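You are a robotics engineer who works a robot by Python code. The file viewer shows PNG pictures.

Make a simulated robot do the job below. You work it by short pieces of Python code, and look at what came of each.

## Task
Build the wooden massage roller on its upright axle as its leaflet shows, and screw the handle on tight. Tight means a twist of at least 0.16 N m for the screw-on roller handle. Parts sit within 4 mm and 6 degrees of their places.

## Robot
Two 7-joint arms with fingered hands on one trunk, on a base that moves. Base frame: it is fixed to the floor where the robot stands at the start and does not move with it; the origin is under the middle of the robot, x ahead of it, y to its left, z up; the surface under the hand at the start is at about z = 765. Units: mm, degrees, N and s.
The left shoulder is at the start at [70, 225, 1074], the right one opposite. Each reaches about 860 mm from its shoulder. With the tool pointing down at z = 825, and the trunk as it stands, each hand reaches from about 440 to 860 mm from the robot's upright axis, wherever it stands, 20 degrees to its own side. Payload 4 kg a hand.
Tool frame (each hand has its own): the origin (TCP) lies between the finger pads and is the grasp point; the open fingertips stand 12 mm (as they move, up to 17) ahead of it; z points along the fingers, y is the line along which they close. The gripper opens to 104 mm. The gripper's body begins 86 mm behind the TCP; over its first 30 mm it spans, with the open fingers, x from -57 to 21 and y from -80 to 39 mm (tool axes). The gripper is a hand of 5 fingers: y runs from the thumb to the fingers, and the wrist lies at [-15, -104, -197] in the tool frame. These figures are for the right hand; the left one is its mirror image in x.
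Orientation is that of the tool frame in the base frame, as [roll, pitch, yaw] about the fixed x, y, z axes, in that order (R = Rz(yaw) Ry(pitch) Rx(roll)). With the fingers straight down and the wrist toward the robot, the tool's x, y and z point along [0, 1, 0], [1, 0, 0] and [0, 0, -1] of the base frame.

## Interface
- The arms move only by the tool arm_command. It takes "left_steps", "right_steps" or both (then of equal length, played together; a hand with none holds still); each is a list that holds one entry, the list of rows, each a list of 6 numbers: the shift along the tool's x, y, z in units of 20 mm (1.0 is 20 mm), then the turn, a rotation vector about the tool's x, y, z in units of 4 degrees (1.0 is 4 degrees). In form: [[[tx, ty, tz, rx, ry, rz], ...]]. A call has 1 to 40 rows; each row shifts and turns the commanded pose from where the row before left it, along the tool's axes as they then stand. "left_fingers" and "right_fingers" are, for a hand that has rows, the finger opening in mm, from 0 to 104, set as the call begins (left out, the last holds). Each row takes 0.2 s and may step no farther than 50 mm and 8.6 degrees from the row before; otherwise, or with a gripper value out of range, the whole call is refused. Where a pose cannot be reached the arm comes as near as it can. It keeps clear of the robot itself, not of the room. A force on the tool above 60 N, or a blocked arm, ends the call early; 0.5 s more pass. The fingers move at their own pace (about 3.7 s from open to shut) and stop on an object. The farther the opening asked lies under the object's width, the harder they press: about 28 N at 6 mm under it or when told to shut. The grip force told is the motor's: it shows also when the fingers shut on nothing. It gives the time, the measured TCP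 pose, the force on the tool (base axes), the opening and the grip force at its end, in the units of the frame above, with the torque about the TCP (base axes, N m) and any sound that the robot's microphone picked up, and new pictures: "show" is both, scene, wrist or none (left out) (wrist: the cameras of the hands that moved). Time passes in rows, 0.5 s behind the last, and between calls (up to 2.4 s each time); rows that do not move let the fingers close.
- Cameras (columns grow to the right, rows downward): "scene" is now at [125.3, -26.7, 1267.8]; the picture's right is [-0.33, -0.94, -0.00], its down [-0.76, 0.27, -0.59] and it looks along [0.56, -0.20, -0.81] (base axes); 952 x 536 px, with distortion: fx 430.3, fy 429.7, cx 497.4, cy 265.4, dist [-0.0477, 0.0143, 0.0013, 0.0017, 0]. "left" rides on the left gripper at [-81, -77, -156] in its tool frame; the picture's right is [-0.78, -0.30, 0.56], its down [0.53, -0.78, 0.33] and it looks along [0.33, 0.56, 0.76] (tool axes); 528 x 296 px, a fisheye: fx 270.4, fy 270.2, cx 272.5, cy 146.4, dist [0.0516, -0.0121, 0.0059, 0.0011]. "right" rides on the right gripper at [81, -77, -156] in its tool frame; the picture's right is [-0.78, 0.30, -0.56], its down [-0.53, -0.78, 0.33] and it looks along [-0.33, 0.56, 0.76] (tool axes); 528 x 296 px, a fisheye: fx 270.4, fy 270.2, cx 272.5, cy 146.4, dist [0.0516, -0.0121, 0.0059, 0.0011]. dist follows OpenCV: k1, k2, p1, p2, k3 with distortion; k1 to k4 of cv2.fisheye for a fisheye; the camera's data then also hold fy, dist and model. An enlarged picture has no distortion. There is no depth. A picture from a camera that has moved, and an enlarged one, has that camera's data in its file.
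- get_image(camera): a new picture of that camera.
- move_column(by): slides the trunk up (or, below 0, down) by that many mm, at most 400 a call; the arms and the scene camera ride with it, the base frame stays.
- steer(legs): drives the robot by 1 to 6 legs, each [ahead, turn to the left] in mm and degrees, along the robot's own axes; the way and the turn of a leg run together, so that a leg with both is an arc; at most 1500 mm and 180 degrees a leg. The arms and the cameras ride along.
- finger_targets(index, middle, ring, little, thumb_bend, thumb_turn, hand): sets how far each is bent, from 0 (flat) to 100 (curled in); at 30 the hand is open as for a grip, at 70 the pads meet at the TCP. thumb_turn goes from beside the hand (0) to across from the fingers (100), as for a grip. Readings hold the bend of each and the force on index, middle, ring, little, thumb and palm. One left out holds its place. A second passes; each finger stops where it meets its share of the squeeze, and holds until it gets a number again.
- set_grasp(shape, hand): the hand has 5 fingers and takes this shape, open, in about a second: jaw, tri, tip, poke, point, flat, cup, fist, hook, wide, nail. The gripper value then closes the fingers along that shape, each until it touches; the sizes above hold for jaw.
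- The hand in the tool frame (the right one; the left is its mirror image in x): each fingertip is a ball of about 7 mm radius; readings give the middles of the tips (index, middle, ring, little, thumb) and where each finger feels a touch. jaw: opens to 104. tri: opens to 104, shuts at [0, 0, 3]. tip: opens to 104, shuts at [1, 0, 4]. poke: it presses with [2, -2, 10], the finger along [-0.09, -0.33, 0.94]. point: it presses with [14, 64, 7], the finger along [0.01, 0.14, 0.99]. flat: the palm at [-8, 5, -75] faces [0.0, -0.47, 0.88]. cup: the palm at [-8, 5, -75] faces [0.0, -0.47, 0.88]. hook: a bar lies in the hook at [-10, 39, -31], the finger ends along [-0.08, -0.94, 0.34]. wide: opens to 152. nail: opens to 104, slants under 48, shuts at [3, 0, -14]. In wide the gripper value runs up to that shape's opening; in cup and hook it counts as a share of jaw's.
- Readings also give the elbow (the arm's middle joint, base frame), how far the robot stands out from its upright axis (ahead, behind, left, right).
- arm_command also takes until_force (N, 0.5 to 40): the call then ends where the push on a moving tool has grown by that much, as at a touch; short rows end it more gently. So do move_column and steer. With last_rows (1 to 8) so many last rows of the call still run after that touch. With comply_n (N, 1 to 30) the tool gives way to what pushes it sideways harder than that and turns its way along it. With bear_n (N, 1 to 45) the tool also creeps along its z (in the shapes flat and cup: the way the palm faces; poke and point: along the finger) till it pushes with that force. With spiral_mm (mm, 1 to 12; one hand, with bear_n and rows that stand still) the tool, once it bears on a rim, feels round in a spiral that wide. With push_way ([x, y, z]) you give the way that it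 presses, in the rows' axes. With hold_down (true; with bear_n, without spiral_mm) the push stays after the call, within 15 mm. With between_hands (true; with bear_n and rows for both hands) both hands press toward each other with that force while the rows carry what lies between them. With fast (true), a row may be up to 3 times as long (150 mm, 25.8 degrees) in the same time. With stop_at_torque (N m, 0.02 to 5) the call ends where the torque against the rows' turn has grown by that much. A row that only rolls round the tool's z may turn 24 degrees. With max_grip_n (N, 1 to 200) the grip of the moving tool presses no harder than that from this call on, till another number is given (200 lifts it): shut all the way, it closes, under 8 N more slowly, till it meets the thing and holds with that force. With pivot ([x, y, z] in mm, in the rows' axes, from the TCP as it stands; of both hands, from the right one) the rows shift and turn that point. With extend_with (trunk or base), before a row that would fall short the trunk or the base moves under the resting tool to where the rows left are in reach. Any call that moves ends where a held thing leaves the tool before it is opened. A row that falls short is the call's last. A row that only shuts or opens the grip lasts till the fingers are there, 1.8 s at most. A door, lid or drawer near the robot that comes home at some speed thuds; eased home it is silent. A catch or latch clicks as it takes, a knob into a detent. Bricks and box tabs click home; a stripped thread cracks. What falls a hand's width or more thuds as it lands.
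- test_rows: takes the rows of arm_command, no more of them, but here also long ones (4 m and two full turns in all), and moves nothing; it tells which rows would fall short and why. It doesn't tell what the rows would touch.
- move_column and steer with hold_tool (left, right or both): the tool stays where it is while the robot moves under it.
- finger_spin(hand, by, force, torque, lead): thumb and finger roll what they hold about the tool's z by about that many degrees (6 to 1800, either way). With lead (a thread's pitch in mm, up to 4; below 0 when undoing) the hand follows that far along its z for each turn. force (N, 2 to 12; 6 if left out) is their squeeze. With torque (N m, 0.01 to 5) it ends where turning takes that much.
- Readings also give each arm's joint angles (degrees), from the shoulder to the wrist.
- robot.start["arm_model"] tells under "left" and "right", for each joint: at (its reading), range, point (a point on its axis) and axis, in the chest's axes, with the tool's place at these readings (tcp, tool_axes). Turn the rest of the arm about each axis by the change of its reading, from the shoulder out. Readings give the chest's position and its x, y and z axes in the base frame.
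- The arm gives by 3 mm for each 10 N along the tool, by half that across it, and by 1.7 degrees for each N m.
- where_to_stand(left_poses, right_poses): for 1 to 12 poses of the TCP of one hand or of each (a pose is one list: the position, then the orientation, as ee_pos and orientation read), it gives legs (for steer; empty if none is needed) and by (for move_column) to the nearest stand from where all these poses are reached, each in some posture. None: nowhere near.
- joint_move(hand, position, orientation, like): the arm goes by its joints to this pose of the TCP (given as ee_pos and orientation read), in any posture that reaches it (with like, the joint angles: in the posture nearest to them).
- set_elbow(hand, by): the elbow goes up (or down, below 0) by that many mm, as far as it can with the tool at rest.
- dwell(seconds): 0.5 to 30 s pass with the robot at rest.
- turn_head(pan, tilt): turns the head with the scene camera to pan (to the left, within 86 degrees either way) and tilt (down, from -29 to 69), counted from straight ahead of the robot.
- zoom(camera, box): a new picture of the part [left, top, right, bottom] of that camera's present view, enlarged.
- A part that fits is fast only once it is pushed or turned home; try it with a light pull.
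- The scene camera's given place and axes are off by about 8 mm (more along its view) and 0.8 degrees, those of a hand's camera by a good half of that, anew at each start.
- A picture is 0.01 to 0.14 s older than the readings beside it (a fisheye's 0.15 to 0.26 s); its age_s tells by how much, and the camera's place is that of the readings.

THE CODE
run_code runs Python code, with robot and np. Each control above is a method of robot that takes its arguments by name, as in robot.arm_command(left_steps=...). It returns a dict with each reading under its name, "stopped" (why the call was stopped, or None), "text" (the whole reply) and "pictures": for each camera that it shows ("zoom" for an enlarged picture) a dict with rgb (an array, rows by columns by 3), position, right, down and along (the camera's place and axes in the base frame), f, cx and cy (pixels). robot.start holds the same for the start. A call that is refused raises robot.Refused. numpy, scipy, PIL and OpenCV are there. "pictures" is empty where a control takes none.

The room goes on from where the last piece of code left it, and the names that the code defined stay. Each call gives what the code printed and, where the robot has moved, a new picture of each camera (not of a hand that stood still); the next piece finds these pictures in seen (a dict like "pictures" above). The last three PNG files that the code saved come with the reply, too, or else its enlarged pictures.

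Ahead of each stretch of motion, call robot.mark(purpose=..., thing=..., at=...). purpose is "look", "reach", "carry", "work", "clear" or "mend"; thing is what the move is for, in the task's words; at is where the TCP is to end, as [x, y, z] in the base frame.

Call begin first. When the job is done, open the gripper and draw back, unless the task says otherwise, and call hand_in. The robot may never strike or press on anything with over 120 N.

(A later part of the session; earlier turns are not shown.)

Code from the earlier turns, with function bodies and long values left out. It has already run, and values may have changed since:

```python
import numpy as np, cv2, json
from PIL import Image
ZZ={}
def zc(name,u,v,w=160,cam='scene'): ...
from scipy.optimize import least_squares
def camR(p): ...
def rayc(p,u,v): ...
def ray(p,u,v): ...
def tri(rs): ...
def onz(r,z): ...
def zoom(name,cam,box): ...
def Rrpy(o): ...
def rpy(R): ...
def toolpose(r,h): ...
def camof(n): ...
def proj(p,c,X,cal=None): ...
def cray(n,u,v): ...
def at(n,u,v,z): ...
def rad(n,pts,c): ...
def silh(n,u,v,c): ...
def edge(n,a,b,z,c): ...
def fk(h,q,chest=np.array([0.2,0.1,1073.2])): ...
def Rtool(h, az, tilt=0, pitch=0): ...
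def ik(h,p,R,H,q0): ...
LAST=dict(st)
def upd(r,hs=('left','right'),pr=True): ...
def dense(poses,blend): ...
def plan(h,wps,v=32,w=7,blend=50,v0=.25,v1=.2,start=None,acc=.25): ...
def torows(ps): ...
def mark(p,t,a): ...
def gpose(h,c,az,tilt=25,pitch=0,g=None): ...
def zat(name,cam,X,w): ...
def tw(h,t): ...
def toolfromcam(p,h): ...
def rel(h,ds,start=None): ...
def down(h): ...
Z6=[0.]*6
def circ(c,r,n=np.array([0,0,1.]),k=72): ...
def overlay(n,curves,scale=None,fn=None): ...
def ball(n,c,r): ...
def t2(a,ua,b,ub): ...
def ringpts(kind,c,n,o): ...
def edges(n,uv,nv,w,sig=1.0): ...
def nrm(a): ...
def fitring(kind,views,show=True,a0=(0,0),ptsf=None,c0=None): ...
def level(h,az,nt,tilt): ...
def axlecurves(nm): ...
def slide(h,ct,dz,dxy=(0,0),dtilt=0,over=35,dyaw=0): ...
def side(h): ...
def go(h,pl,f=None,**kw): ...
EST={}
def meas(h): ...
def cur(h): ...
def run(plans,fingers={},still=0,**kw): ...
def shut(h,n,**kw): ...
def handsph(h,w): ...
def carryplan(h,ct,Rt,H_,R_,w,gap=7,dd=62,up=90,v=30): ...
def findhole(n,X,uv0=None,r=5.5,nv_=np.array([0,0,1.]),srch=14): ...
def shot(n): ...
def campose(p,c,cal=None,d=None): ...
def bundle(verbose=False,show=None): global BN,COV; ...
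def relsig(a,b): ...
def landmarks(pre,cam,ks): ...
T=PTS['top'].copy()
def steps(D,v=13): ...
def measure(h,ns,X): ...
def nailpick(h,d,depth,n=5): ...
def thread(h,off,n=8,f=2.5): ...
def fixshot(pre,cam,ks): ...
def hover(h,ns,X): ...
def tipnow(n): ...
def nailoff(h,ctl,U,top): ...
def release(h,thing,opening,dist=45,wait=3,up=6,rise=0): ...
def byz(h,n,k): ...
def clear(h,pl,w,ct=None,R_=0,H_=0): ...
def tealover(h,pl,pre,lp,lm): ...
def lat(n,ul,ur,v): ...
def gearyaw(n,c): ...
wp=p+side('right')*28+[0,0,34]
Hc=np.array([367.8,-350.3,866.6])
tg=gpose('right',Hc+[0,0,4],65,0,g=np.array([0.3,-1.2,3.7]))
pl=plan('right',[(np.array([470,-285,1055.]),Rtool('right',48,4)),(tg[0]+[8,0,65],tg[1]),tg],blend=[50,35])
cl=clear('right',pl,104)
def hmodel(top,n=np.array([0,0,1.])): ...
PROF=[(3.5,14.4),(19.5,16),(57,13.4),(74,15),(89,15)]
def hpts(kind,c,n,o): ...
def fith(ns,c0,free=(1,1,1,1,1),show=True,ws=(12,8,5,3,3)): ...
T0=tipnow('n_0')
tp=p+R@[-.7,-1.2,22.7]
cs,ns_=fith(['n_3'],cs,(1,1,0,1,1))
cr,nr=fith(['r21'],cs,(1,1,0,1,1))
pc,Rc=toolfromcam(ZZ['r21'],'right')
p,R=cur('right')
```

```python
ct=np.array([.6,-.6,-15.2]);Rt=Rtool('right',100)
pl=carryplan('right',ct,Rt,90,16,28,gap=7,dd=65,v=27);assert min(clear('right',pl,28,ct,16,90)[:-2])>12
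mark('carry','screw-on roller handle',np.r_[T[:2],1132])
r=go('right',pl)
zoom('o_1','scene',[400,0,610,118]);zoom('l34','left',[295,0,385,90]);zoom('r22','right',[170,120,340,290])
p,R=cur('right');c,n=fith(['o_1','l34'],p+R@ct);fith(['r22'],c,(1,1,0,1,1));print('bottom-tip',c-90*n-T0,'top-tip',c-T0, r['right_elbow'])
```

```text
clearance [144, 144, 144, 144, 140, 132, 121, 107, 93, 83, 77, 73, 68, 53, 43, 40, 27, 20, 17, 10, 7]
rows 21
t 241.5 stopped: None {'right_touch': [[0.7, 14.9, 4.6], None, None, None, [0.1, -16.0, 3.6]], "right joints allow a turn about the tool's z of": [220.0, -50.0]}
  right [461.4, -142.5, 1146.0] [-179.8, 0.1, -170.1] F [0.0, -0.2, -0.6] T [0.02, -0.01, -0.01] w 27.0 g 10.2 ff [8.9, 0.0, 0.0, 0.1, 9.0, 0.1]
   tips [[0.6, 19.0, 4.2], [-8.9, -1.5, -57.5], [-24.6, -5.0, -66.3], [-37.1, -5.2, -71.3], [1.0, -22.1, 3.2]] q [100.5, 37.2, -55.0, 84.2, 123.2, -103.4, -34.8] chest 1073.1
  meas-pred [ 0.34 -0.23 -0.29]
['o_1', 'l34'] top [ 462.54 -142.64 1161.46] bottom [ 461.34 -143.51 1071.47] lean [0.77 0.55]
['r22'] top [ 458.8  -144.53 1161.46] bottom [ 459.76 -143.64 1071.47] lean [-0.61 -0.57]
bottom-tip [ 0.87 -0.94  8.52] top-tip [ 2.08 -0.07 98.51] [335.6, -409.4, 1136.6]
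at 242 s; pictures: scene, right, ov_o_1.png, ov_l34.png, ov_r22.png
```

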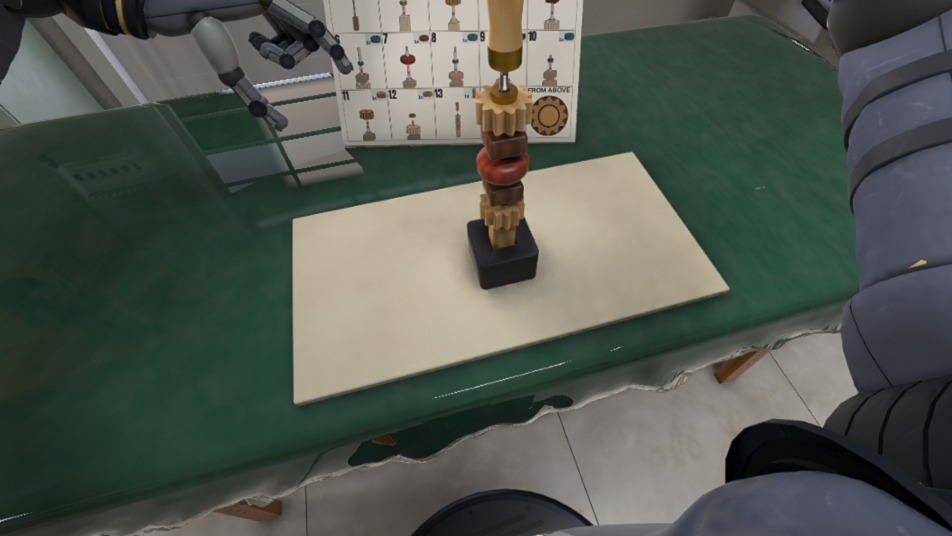

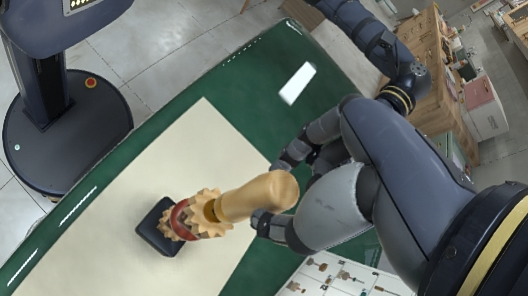

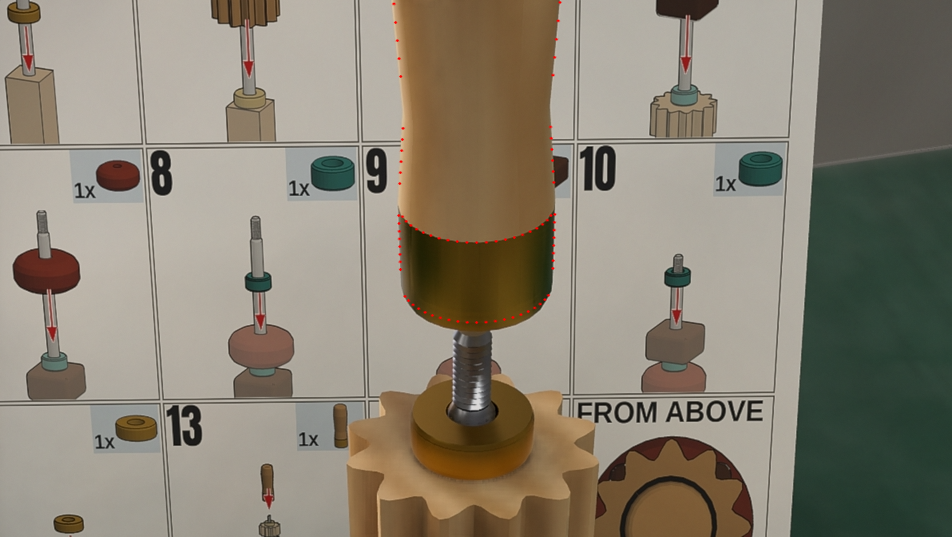

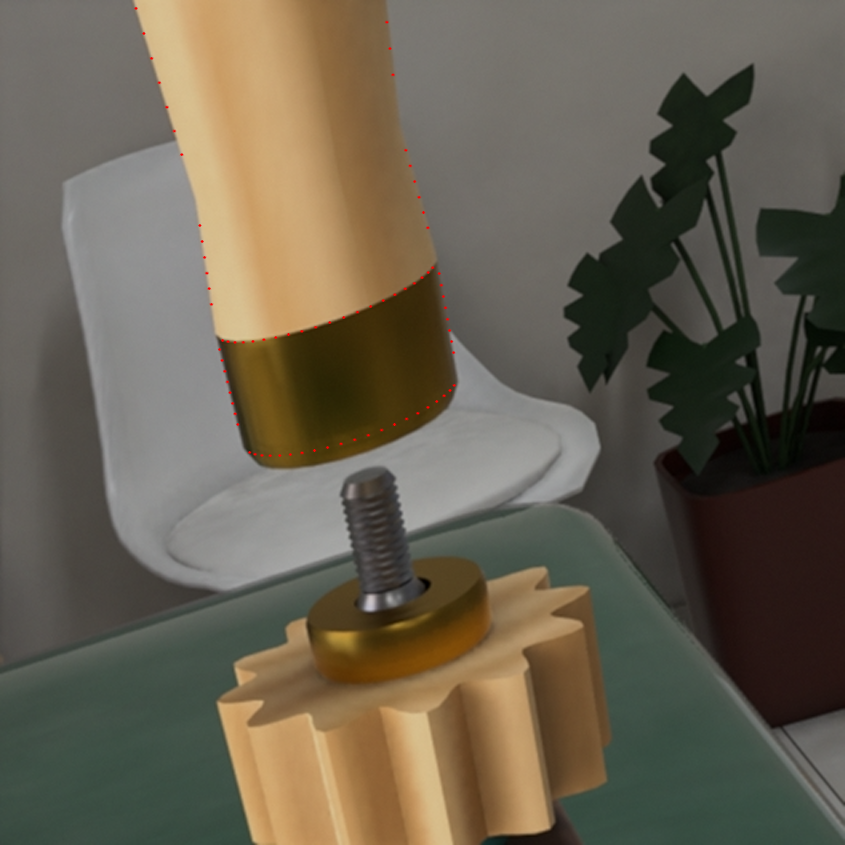

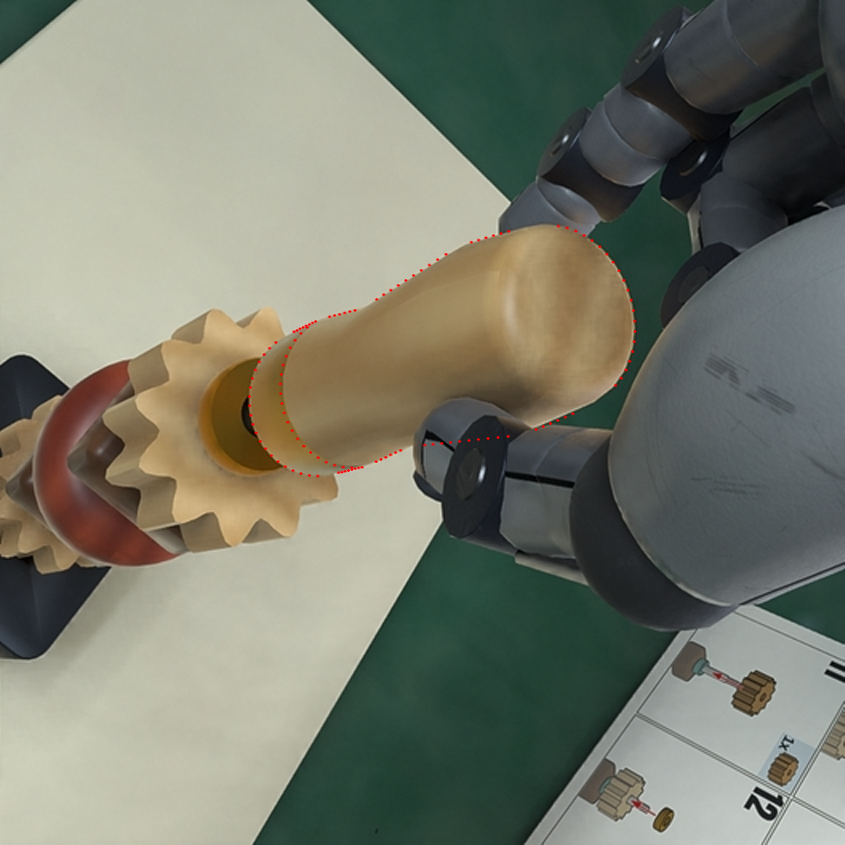

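```python
d=np.array([-.9,.8,0])
r=run({'right':rel('right',[d*.6+[0,0,-2],d*.4+[0,0,-2.5]]+[[0,0,-1.1]]*18)},until_force=2.5)
print(r['text'])
def hstate(i,show=True):
    zoom(f'o_{i}','scene',[400,0,610,118]);zoom(f'l_o{i}','left',[295,0,385,90]);zoom(f'r_o{i}','right',[170,120,340,290])
    p,R=cur('right');c,n=fith([f'o_{i}',f'l_o{i}'],np.r_[T0[:2]+[1,0],(p+R@ct)[2]],show=show);print('bottom-tip',c-90*n-T0,'top-tip',c-T0,'tcp',p);return c,n
c,n=hstate(2)
```

```text
rows 20
t 245.5 stopped: stopped in row 17 (right hand): the force on the tool changed by as much as was asked; the commanded pose now lies on the row's line, as far along as the tool got {'right_touch': [[0.8, 14.4, 4.2], None, None, None, [0.9, -17.1, 4.1]], "right joints allow a turn about the tool's z of": [220.0, -50.0], 'stopped in row 17 (right hand)': "the force on the tool changed by as much as was asked; the commanded pose now lies on the row's line, as far along as the tool got"}
  right [459.7, -142.7, 1127.6] [-179.9, 0.1, -170.1] F [-0.5, -0.6, -0.6] T [0.03, -0.02, 0.0] w 27.4 g 10.1 ff [9.1, 0.0, 0.1, 0.0, 9.3, 0.0]
   tips [[0.6, 19.0, 4.2], [-8.9, -1.5, -57.5], [-24.6, -5.0, -66.3], [-37.1, -5.2, -71.3], [1.0, -22.1, 3.2]] q [98.0, 38.4, -54.9, 87.1, 122.4, -101.7, -35.0] chest 1073.0
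  meas-pred [-0.26 -1.02  6.84]
time_s: 245.5
left_ee_pos: [549.2, 30.6, 1029.7]
left_orientation: [154.3, 20.0, 2.9]
left_wrist_force: [0.1, 1.5, 0.2]
left_ft_torque: [-0.01, 0.0, 0.0]
left_width: 73.0
left_grasp_force: 0.0
left_shape: tip
left_bend: [43.0, 93.0, 95.0, 96.0, 42.0, 100.0]
left_finger forces: [0.0, 0.0, 0.1, 0.0, 0.0, 0.0]
left_fingertips: [[-0.1, 42.5, 3.5], [9.5, -4.2, -48.0], [24.6, -6.9, -55.7], [35.8, -7.7, -62.1], [-0.3, -43.8, 3.2]]
left_joint angles: [86.2, 32.9, -69.5, 74.5, 135.5, -69.9, -36.6]
left_elbow: [354.8, 389.8, 1062.0]
right_ee_pos: [459.7, -142.7, 1127.6]
right_orientation: [-179.9, 0.1, -170.1]
right_wrist_force: [-0.5, -0.6, -0.6]
right_ft_torque: [0.03, -0.02, 0.0]
right_width: 27.4
right_grasp_force: 10.1
right_shape: tip
right_bend: [60.0, 100.0, 100.0, 100.0, 59.0, 100.0]
right_finger forces: [9.1, 0.0, 0.1, 0.0, 9.3, 0.0]
right_fingertips: [[0.6, 19.0, 4.2], [-8.9, -1.5, -57.5], [-24.6, -5.0, -66.3], [-37.1, -5.2, -71.3], [1.0, -22.1, 3.2]]
right_touch: [[0.8, 14.4, 4.2], -, -, -, [0.9, -17.1, 4.1]]
right_joint angles: [98.0, 38.4, -54.9, 87.1, 122.4, -101.7, -35.0]
right_elbow: [333.8, -418.3, 1122.2]
right joints allow a turn about the tool's z of: [220.0, -50.0]
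trunk travel left (down, up): [-570.0, 370.0]
robot x, y, heading: [1.3, 5.9, 0.1]
stands out: [653.0, 270.0, 466.0, 498.0]
chest position: [-0.4, 0.3, 1073.0]
chest axes: [[1.0, 0.0, -0.0001], [0.0, 1.0, 0.0], [0.0001, 0.0, 1.0]]
head pan, tilt: [-19.4, 53.6]
stopped in row 17 (right hand): the force on the tool changed by as much as was asked; the commanded pose now lies on the row's line, as far along as the tool got
['o_2', 'l_o2'] top [ 460.98 -142.33 1143.58] bottom [ 460.69 -142.09 1053.58] lean [ 0.18 -0.15]
bottom-tip [ 0.23  0.48 -9.37] top-tip [ 0.51  0.25 80.63] tcp [ 459.94 -141.76 1127.2 ]
at 245 s; pictures: scene, right, ov_o_2.png, ov_l_o2.png
```

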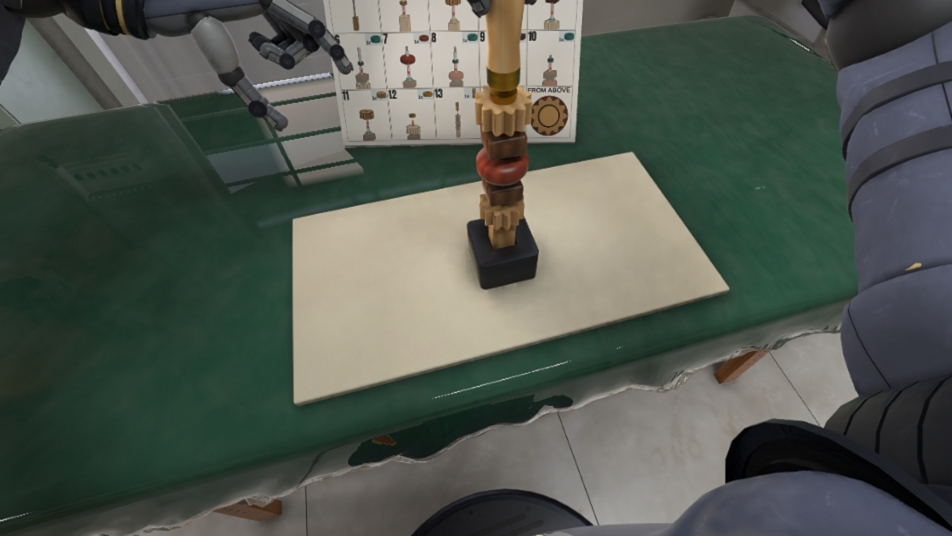

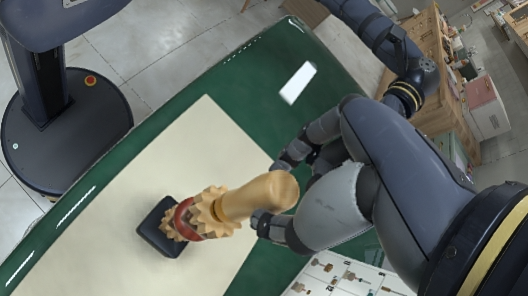

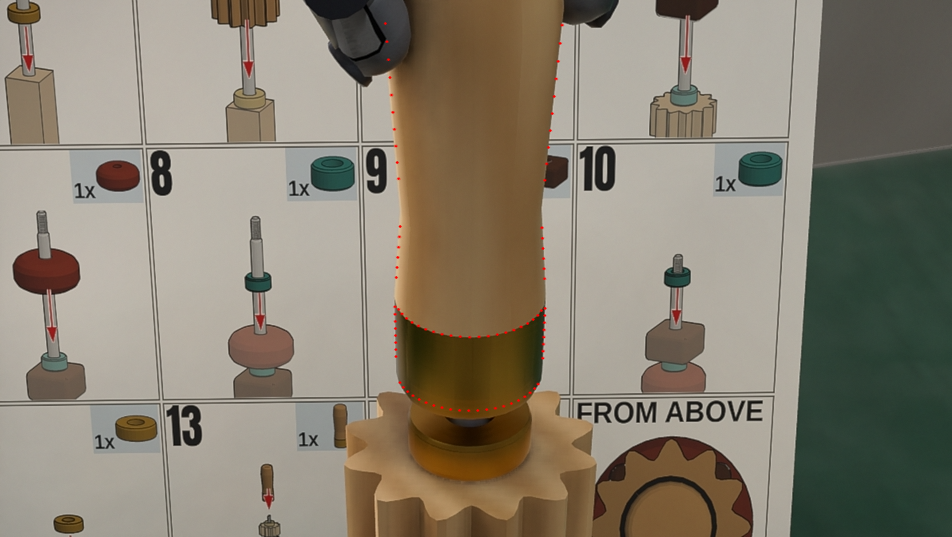

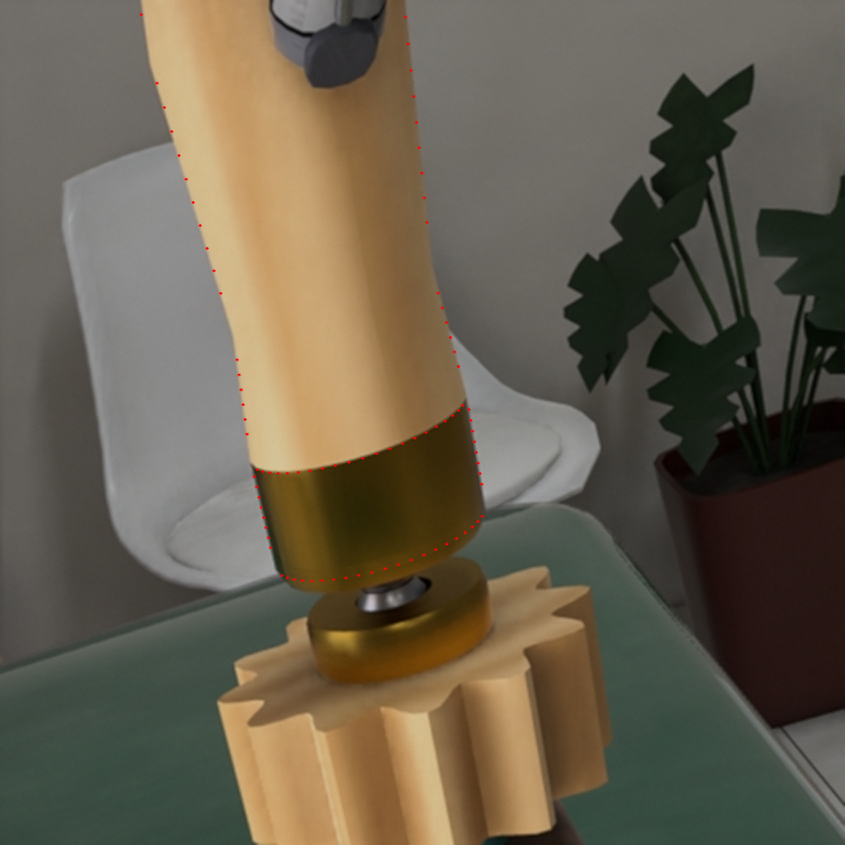

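```python
mark('work','screw-on roller handle',np.r_[T[:2],1122.5])
PV=[0.6,-1.0,0.]
def turnrows(deg,v=16,dz=0):
    a=[6,12];b=[10,4];m=abs(deg)-sum(a+b);n=int(np.ceil(m/v));s=np.array(a+[m/n]*n+b)*np.sign(deg)
    return [[0.,0.,0.,0.,0.,float(x/4)] for x in s]
rows=[Z6]+turnrows(170)
print(robot.test_rows(right_steps=[rows])['text'].split('\n')[0])
r=upd(robot.arm_command(right_steps=[rows],bear_n=3,stop_at_torque=0.12,pivot=PV),('right',));EST['right']=meas('right');print(r['right_elbow'])
c,n=hstate(3)
```

```text
every row is in reach
t 248.7 stopped: None {'right_touch': [[-0.2, 14.5, 3.8], None, None, None, [-1.3, -17.6, 4.6]], "right joints allow a turn about the tool's z of": [50.0, -220.0]}
  right [459.8, -143.7, 1127.3] [-179.9, 0.0, 19.9] F [0.6, -0.2, 1.0] T [0.02, 0.02, 0.05] w 25.4 g 10.2 ff [9.6, 0.1, 0.1, 0.0, 9.8, 0.0]
   tips [[-0.2, 19.2, 4.1], [-8.9, -1.5, -57.5], [-24.6, -5.0, -66.3], [-37.1, -5.2, -71.3], [0.4, -21.4, 2.9]] q [139.7, 22.0, -107.3, 96.4, 108.3, -116.3, 130.7] chest 1073.1
[276.5, -328.5, 1310.8]
['o_3', 'l_o3'] top [ 460.57 -143.11 1142.73] bottom [ 460.35 -142.72 1052.73] lean [ 0.14 -0.25]
bottom-tip [ -0.12  -0.15 -10.22] top-tip [ 0.1  -0.54 79.78] tcp [ 459.95 -143.58 1127.19]
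at 249 s; pictures: scene, right, ov_o_3.png, ov_l_o3.png
```

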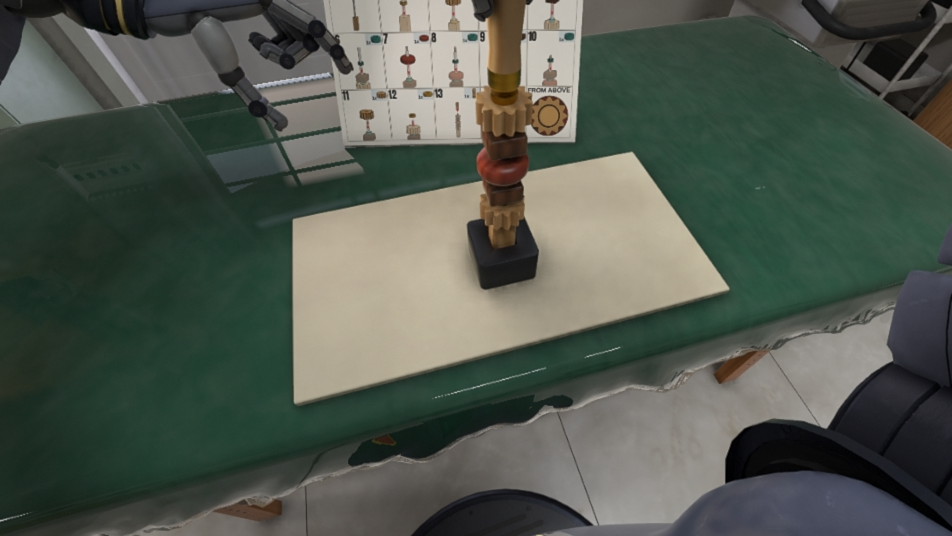

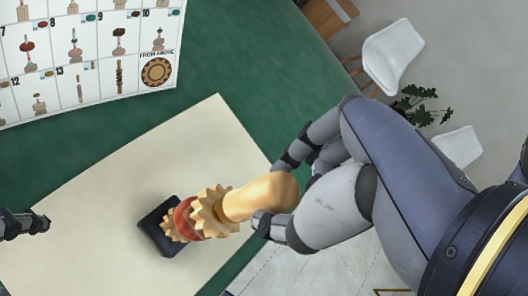

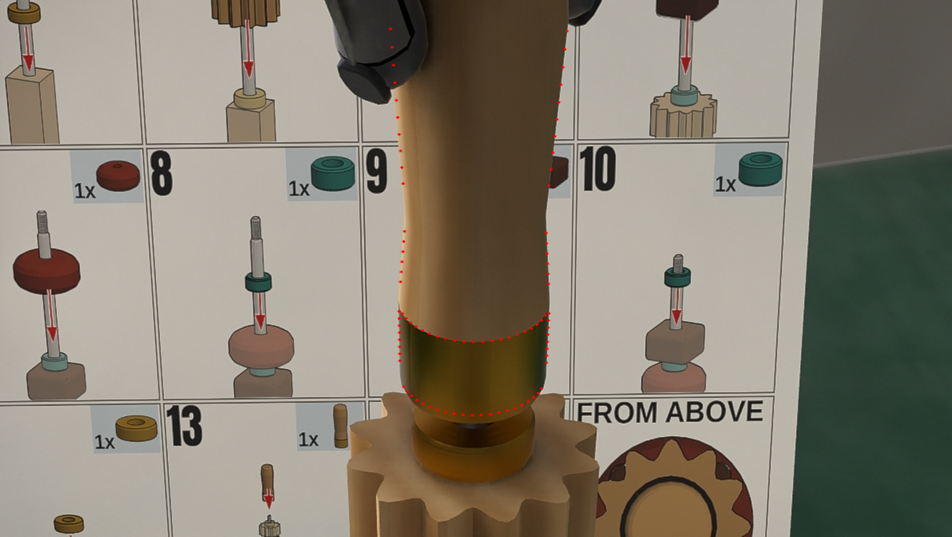

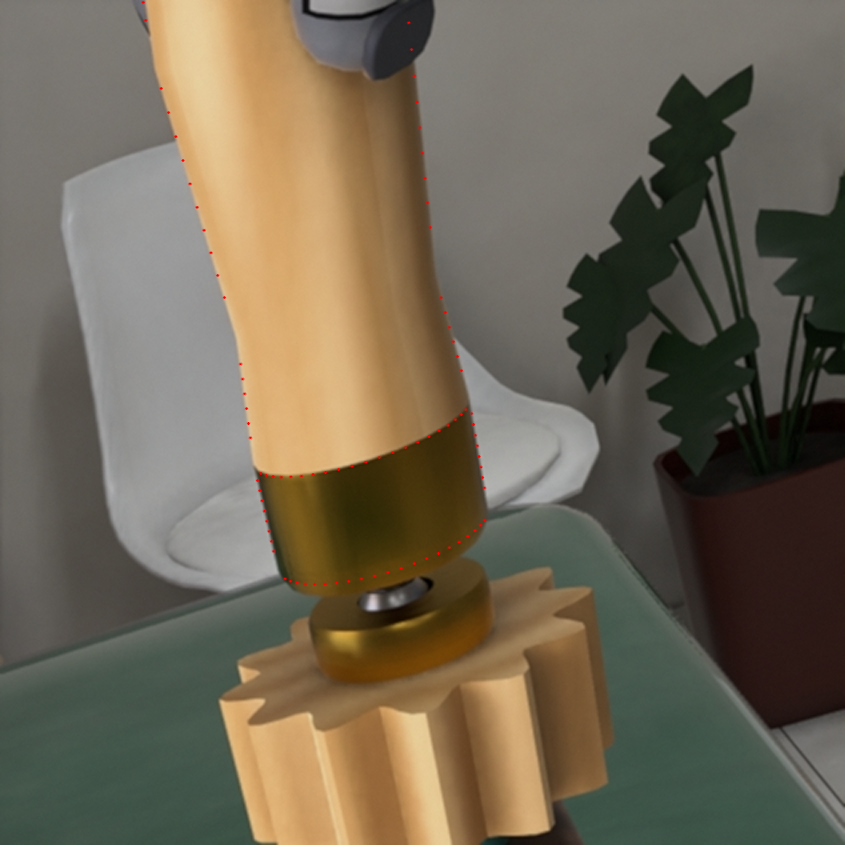

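```python
def az(h):
    R=toolpose(LAST,h)[1];return float(np.degrees(np.arctan2(R[1,1],R[0,1])))
HS=[c[2]];K=[3]
def back(to=100):
    r=upd(robot.arm_command(right_steps=[[Z6]+turnrows(az('right')-to,v=20)],right_fingers=41,pivot=PV),('right',),False)
    assert r['stopped'] is None,r['stopped']
    return r
def stroke(deg=160,grip=7,v=16,tq=.11):
    r=upd(robot.arm_command(right_steps=[[Z6]+turnrows(deg,v)],right_fingers=0,max_grip_n=grip,bear_n=2,stop_at_torque=tq,pivot=PV),('right',));EST['right']=meas('right')
    K[0]+=1;c,n=hstate(K[0],False);HS.append(c[2]);print('advance',HS[-2]-HS[-1],'az',az('right'));return r,c,n
for i in range(3):
    back();r,c,n=stroke()
    if r['stopped'] or HS[-2]-HS[-1]<.25 or np.linalg.norm((c-T0)[:2])>2.5: break
for k in [f'o_{K[0]}',f'l_o{K[0]}']: overlay(k,[hpts(0,c,n,campose(ZZ[k],camof(k))[0])[0]])
```

```text
t 256.6 stopped: None {'right_touch': [[1.0, 14.7, 4.1], None, None, None, [-0.9, -16.3, 2.6]], "right joints allow a turn about the tool's z of": [60.0, -210.0]}
  right [460.4, -144.5, 1125.8] [179.7, 0.0, 30.0] F [0.2, -0.2, 1.5] T [0.01, 0.0, 0.04] w 25.5 g 6.9 ff [7.1, 0.0, 0.0, 0.1, 6.8, 0.0]
   tips [[1.3, 19.9, 4.6], [-8.3, -2.2, -58.6], [-25.4, -4.6, -64.5], [-37.1, -5.4, -70.2], [-0.5, -22.3, 3.0]] q [138.8, 25.0, -104.4, 100.7, 103.8, -113.8, 123.4] chest 1073.0
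['o_4', 'l_o4'] top [ 461.52 -142.66 1142.42] bottom [ 460.96 -142.38 1052.43] lean [ 0.35 -0.18]
bottom-tip [  0.49   0.19 -10.52] top-tip [ 1.05 -0.09 79.47] tcp [ 459.68 -143.83 1124.53]
advance 0.307462401517796 az -59.99999999999999
t 264.4 stopped: None {'right_touch': [[0.5, 13.9, 2.5], None, None, None, [-0.4, -16.6, 1.9]], "right joints allow a turn about the tool's z of": [70.0, -220.0]}
  right [459.9, -143.7, 1123.4] [179.7, -0.1, 29.9] F [-0.3, -0.6, 1.0] T [0.01, -0.01, 0.01] w 27.0 g 6.8 ff [6.6, 0.1, 0.0, 0.0, 6.2, 0.0]
   tips [[-0.4, 19.1, 4.2], [-9.6, -3.2, -58.9], [-24.7, -4.5, -66.4], [-36.7, -5.9, -71.0], [-0.4, -22.5, 2.6]] q [137.1, 25.4, -102.4, 101.0, 102.7, -115.2, 124.2] chest 1074.1
['o_5', 'l_o5'] top [ 460.94 -142.18 1139.96] bottom [ 460.7  -142.28 1049.96] lean [0.15 0.06]
bottom-tip [  0.23   0.29 -12.99] top-tip [ 0.47  0.39 77.01] tcp [ 459.41 -143.59 1122.91]
advance 2.465178085028356 az -60.10052360329473
t 272.1 stopped: None {'right_touch': [[-0.6, 15.6, 2.2], None, None, None, [1.3, -17.0, 1.8]], "right joints allow a turn about the tool's z of": [70.0, -220.0]}
  right [460.7, -143.3, 1120.5] [179.7, -0.1, 30.2] F [0.6, 0.0, 0.7] T [0.0, -0.03, 0.03] w 28.3 g 6.6 ff [6.7, 0.0, 0.0, 0.0, 6.3, 0.0]
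   tips [[0.5, 19.0, 4.1], [-7.9, -2.8, -58.1], [-24.9, -4.2, -65.8], [-37.1, -5.8, -69.7], [-0.5, -21.2, 3.8]] q [136.3, 25.6, -101.7, 101.3, 102.2, -115.5, 124.4] chest 1074.3
['o_6', 'l_o6'] top [ 460.62 -141.73 1135.97] bottom [ 460.15 -142.12 1045.97] lean [0.3  0.25]
bottom-tip [ -0.32   0.45 -16.98] top-tip [ 0.15  0.85 73.01] tcp [ 460.46 -143.31 1120.76]
advance 3.9934313476794614 az -59.80052360329473
at 272 s; pictures: scene, right, ov_o_6.png, ov_l_o6.png
```

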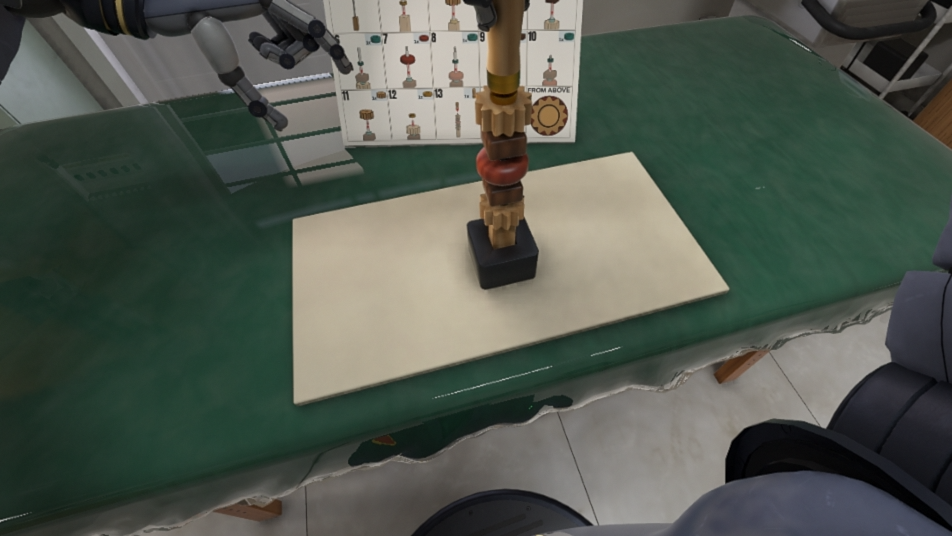

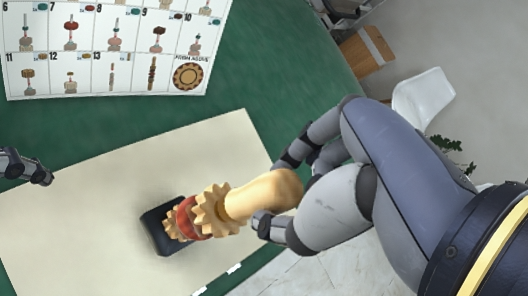

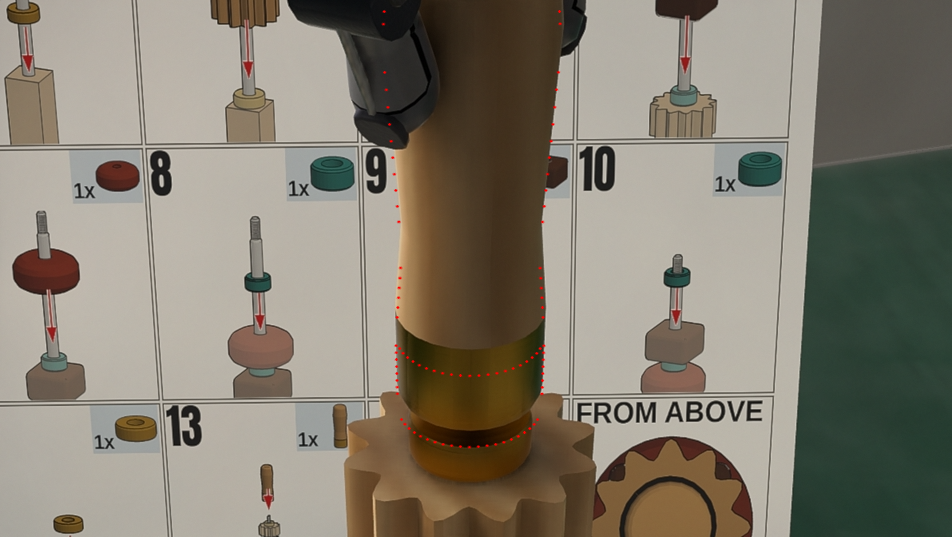

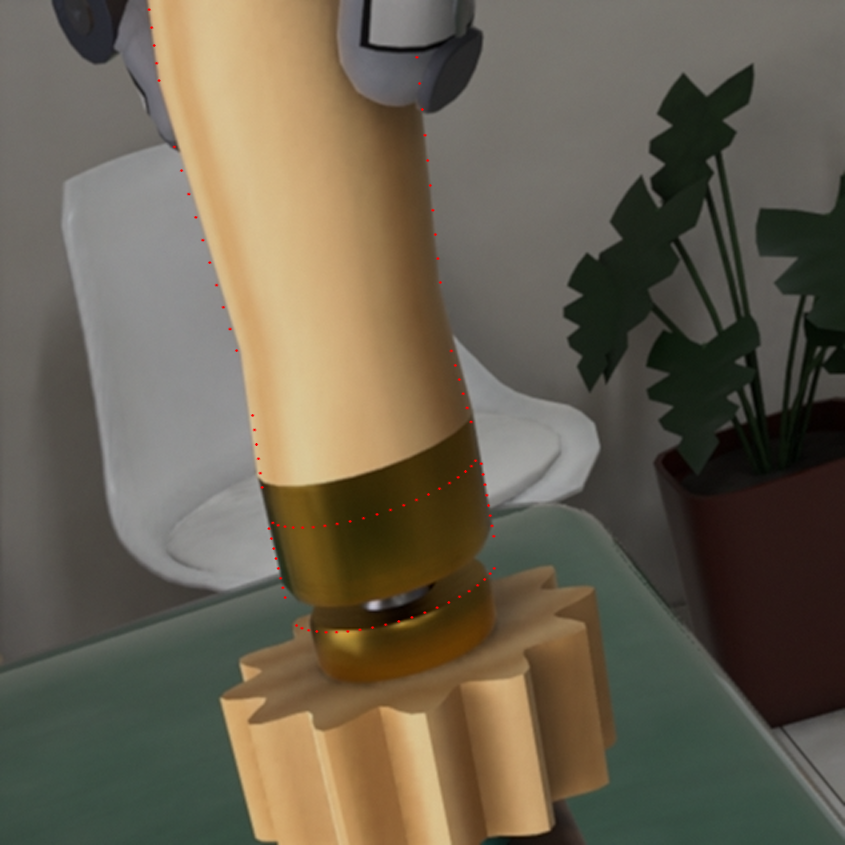

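```python
def hpts(kind,c,n,o):
    X=[]
    for z in np.r_[30:54:3,60:72:2,76:88:1.5]:
        cc=c-n*z;r_=np.interp(z,*zip(*PROF))-.15;d=o-cc;d=d-n*(d@n);D=np.linalg.norm(d);d/=D;s=np.cross(n,d)
        for sg in(1,-1): X.append(cc+r_*(sg*s*np.sqrt(1-(r_/D)**2)+d*r_/D))
    X=np.array(X);Tn=np.tile(n,(len(X),1))
    cc=c-n*74;d=o-cc;d=d-n*(d@n);d/=np.linalg.norm(d);s=np.cross(n,d);a=np.radians(np.arange(-70,71,3.5))
    P=np.outer(np.cos(a),d)+np.outer(np.sin(a),s)
    return np.vstack([X,cc+14.9*P]),np.vstack([Tn,np.cross(n,P)])
HS=[];z=1143.6
for i in range(2,7):
    c,n=fith([f'o_{i}',f'l_o{i}'],np.r_[T0[:2],z],show=False);z=c[2]-.5;HS.append(c[2])
print(np.diff(HS))
def hstate(i,show=True):
    zoom(f'o_{i}','scene',[400,0,610,118]);zoom(f'l_o{i}','left',[295,0,385,90]);zoom(f'r_o{i}','right',[170,120,340,290])
    c,n=fith([f'o_{i}',f'l_o{i}'],np.r_[T0[:2],HS[-1]-.3],show=show);print('top-tip',c-T0,'tcp',cur('right')[0]);return c,n
Image.fromarray(np.hstack([ZZ[f'l_o{i}']['rgb'][200:500,120:340] for i in range(2,7)])).save('seq.png')
Image.fromarray(np.hstack([ZZ[f'r_o{i}']['rgb'][100:360,130:430] for i in range(3,7)])).save('seq2.png')
```

```text
['o_2', 'l_o2'] top [ 460.58 -142.3  1143.62] bottom [ 460.72 -142.12 1053.62] lean [-0.09 -0.11]
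['o_3', 'l_o3'] top [ 460.21 -143.36 1142.75] bottom [ 460.37 -142.64 1052.75] lean [-0.11 -0.46]
['o_4', 'l_o4'] top [ 461.64 -142.85 1142.38] bottom [ 460.92 -142.32 1052.38] lean [ 0.46 -0.33]
['o_5', 'l_o5'] top [ 460.72 -142.66 1141.76] bottom [ 460.67 -142.1  1051.76] lean [ 0.03 -0.36]
['o_6', 'l_o6'] top [ 460.02 -142.29 1141.56] bottom [ 460.12 -142.04 1051.56] lean [-0.06 -0.16]
[-0.87 -0.37 -0.62 -0.2 ]
at 272 s; pictures: seq.png, seq2.png
```

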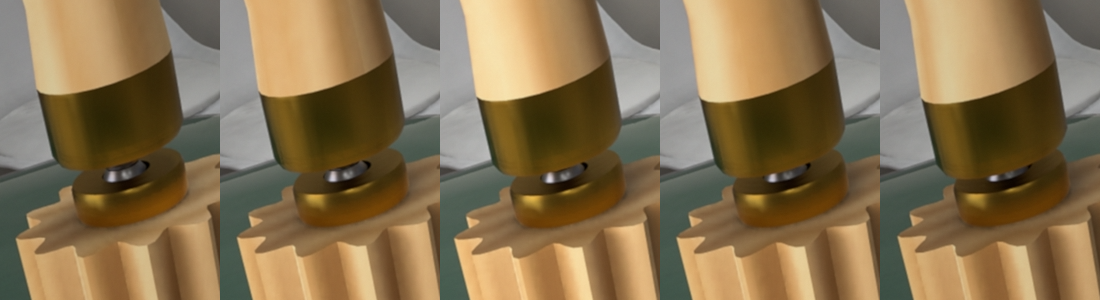

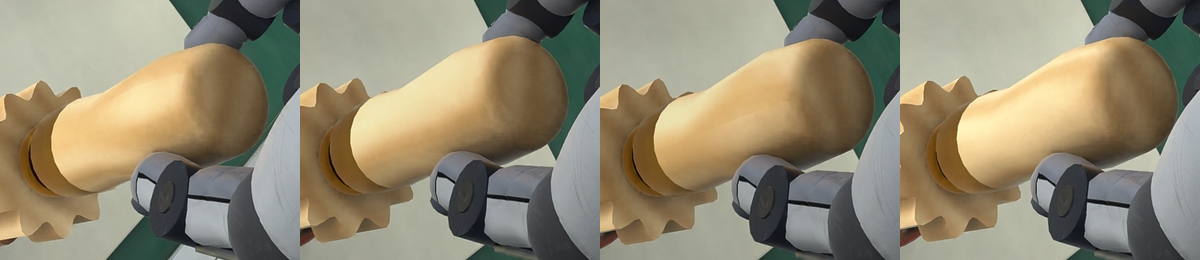

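```python
def withdz(rows,dz):
    tot=sum(abs(x[5]) for x in rows);return [[0.,0.,float(dz/20*abs(x[5])/tot),0.,0.,x[5]] for x in rows]
def back(to=100,up=0):
    rows=[Z6]+([[0,0,-up/20,0,0,-1.]] if up else [])+turnrows(az('right')-to+(4 if up else 0),v=20)
    r=upd(robot.arm_command(right_steps=[rows],right_fingers=41,pivot=PV),('right',),False)
    assert r['stopped'] is None,r['stopped']
    return r
def stroke(deg=160,grip=7,v=16,tq=.11):
    rows=[Z6]+turnrows(deg,v);rows[1][2]=.3/20;rows[-1][2]=.25/20
    r=upd(robot.arm_command(right_steps=[rows],right_fingers=0,max_grip_n=grip,stop_at_torque=tq,pivot=PV),('right',));EST['right']=meas('right')
    K[0]+=1;c,n=hstate(K[0],False);HS.append(c[2]);print('advance',HS[-2]-HS[-1],'az',az('right'));return r,c,n
for i in range(3):
    back(up=5 if i==0 else 0);r,c,n=stroke()
    if r['stopped'] or HS[-3]-HS[-1]<.55 or abs(r['right_ft_torque'][2])>.09 or np.linalg.norm((c-T0)[:2])>2.5: break
for k in [f'o_{K[0]}',f'l_o{K[0]}']: overlay(k,[hpts(0,c,n,campose(ZZ[k],camof(k))[0])[0]])
```

```text
t 279.8 stopped: None {'right_touch': [[0.2, 15.3, 4.7], None, None, None, [0.9, -15.8, 3.6]], "right joints allow a turn about the tool's z of": [60.0, -210.0]}
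  right [458.9, -143.5, 1123.5] [179.8, -0.3, 30.1] F [0.7, -0.3, 0.7] T [-0.03, -0.01, 0.03] w 25.5 g 6.7 ff [7.1, 0.0, 0.0, 0.0, 6.7, 0.0]
   tips [[0.6, 20.0, 4.1], [-8.1, -1.8, -57.7], [-24.5, -4.8, -64.2], [-37.0, -5.1, -70.3], [2.0, -22.1, 2.9]] q [146.9, 22.5, -114.5, 100.9, 109.3, -105.6, 121.1] chest 1074.8
['o_7', 'l_o7'] top [ 460.72 -142.25 1140.97] bottom [ 460.35 -141.91 1050.97] lean [ 0.24 -0.22]
top-tip [ 0.25  0.32 78.02] tcp [ 459.49 -142.62 1123.68]
advance 0.5889614574446114 az -59.90104719701943
t 287.0 stopped: None {'right_touch': [[0.6, 15.3, 3.8], None, None, None, [1.0, -16.9, 3.7]], "right joints allow a turn about the tool's z of": [60.0, -210.0]}
  right [461.5, -143.8, 1124.5] [179.5, -0.2, 29.8] F [0.5, 0.0, -0.5] T [-0.02, 0.01, 0.04] w 27.6 g 6.5 ff [6.3, 0.0, 0.0, 0.0, 5.6, 0.1]
   tips [[-0.9, 19.7, 3.2], [-7.9, -1.3, -58.5], [-25.2, -4.1, -65.6], [-37.3, -4.9, -70.3], [0.2, -23.4, 3.1]] q [147.2, 22.1, -115.1, 100.8, 109.7, -105.4, 121.2] chest 1075.0
['o_8', 'l_o8'] top [ 459.74 -141.88 1140.19] bottom [ 460.14 -141.58 1050.19] lean [-0.26 -0.19]
top-tip [-0.73  0.7  77.24] tcp [ 459.97 -142.51 1124.19]
advance 0.7853631079899515 az -60.201745370013136
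t 294.6 stopped: None {'right_touch': [[0.2, 14.6, 5.0], None, None, None, [-1.2, -17.0, 3.5]], "right joints allow a turn about the tool's z of": [60.0, -210.0]}
  right [459.5, -144.9, 1122.5] [179.8, -0.3, 30.2] F [-0.1, -0.4, 0.3] T [-0.01, -0.01, 0.04] w 23.9 g 6.8 ff [6.6, 0.1, 0.1, 0.0, 6.2, 0.0]
   tips [[-0.3, 19.9, 3.8], [-8.4, -1.8, -59.4], [-24.9, -4.5, -64.8], [-37.7, -5.2, -70.2], [0.0, -22.1, 3.1]] q [147.2, 22.3, -115.0, 100.9, 109.6, -105.2, 120.9] chest 1075.1
['o_9', 'l_o9'] top [ 459.97 -142.6  1139.74] bottom [ 460.19 -142.26 1049.74] lean [-0.14 -0.21]
top-tip [-0.5  -0.02 76.79] tcp [ 460.1  -143.62 1123.35]
advance 0.44970730862064556 az -59.801047197019436
at 295 s; pictures: scene, right, ov_o_9.png, ov_l_o9.png
```

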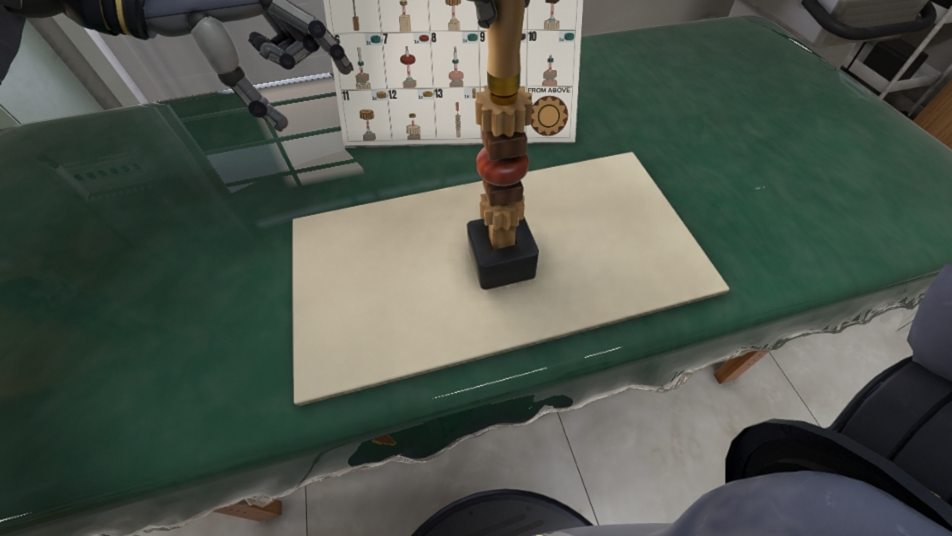

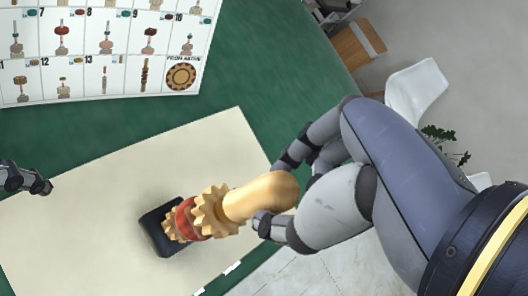

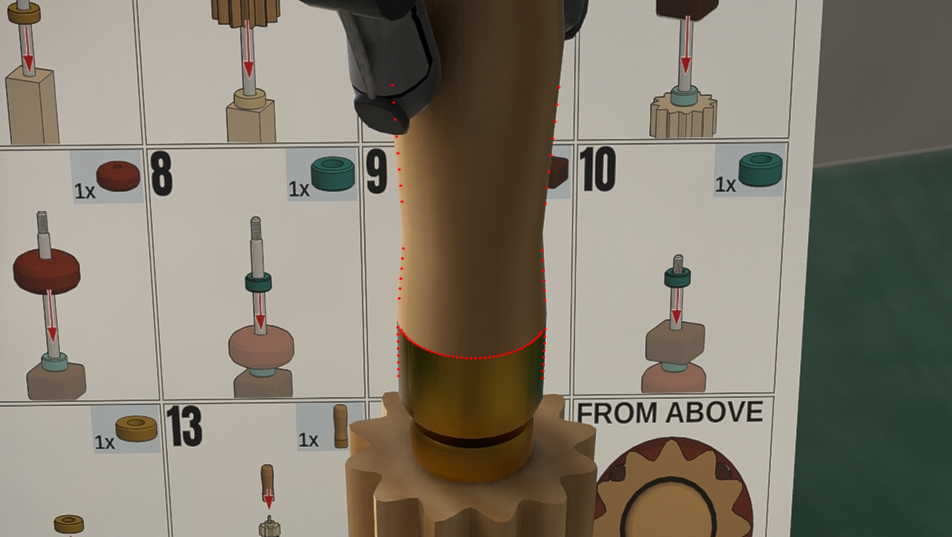

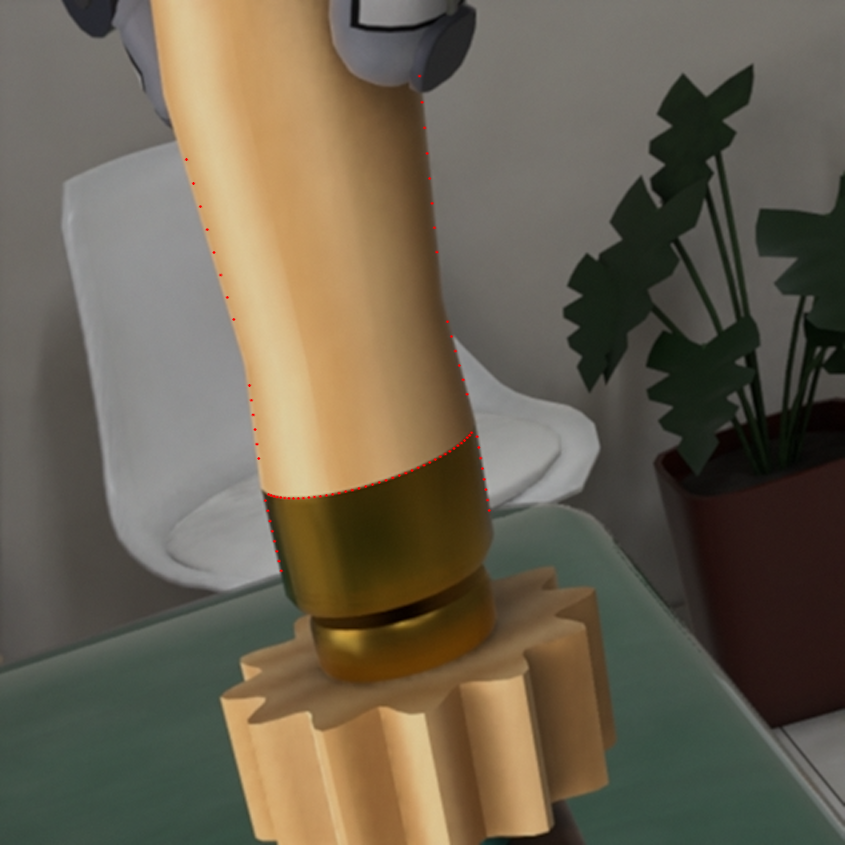

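```python
for i in range(3):
    back();r,c,n=stroke(v=13)
    if r['stopped'] or HS[-3]-HS[-1]<.55 or abs(r['right_ft_torque'][2])>.085 or np.linalg.norm((c-T0)[:2])>2.5: break
for k in [f'o_{K[0]}',f'l_o{K[0]}']: overlay(k,[hpts(0,c,n,campose(ZZ[k],camof(k))[0])[0]])
```

```text
t 302.7 stopped: None {'right_touch': [[0.4, 14.2, 4.2], None, None, None, [0.1, -17.6, 3.4]], "right joints allow a turn about the tool's z of": [60.0, -210.0]}
  right [458.7, -144.2, 1123.0] [179.8, 0.1, 30.0] F [0.8, -0.3, 0.3] T [-0.01, 0.01, 0.06] w 27.5 g 7.1 ff [6.4, 0.0, 0.0, 0.0, 5.7, 0.0]
   tips [[0.2, 19.3, 4.0], [-8.0, -1.9, -58.9], [-25.2, -4.8, -64.9], [-36.9, -5.1, -69.9], [-0.3, -22.8, 1.3]] q [147.6, 22.0, -115.7, 100.9, 110.1, -104.9, 120.8] chest 1075.2
['o_10', 'l_o10'] top [ 459.62 -141.98 1139.04] bottom [ 460.   -141.7  1049.04] lean [-0.24 -0.18]
top-tip [-0.84  0.59 76.09] tcp [ 459.14 -142.69 1122.82]
advance 0.6939113730506961 az -59.99965093290908
t 311.4 stopped: stopped in row 15 (right hand): the torque grew by the amount asked; the commanded pose is now the measured one {'right_touch': [[-1.6, 14.0, 4.8], None, None, None, [-1.1, -18.0, 3.8]], "right joints allow a turn about the tool's z of": [70.0, -210.0], 'stopped in row 15 (right hand)': 'the torque grew by the amount asked; the commanded pose is now the measured one'}
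  right [460.3, -143.0, 1123.3] [-180.0, -0.2, 30.4] F [1.6, -0.1, 1.5] T [0.0, 0.03, 0.16] w 25.4 g 6.7 ff [7.4, 0.0, 0.0, 0.1, 6.1, 0.0]
   tips [[0.0, 18.1, 4.6], [-8.9, -2.6, -59.2], [-24.7, -4.0, -65.3], [-37.0, -6.1, -70.3], [-1.0, -22.5, 2.9]] q [148.2, 22.0, -116.4, 101.0, 110.3, -104.0, 120.3] chest 1074.6
['o_11', 'l_o11'] top [ 456.64 -143.73 1138.68] bottom [ 457.4  -142.97 1048.69] lean [-0.49 -0.49]
top-tip [-3.83 -1.16 75.73] tcp [ 460.15 -142.61 1123.25]
advance 0.36497690017699824 az -59.60000000000001
at 311 s; pictures: scene, ov_o_11.png, ov_l_o11.png
```

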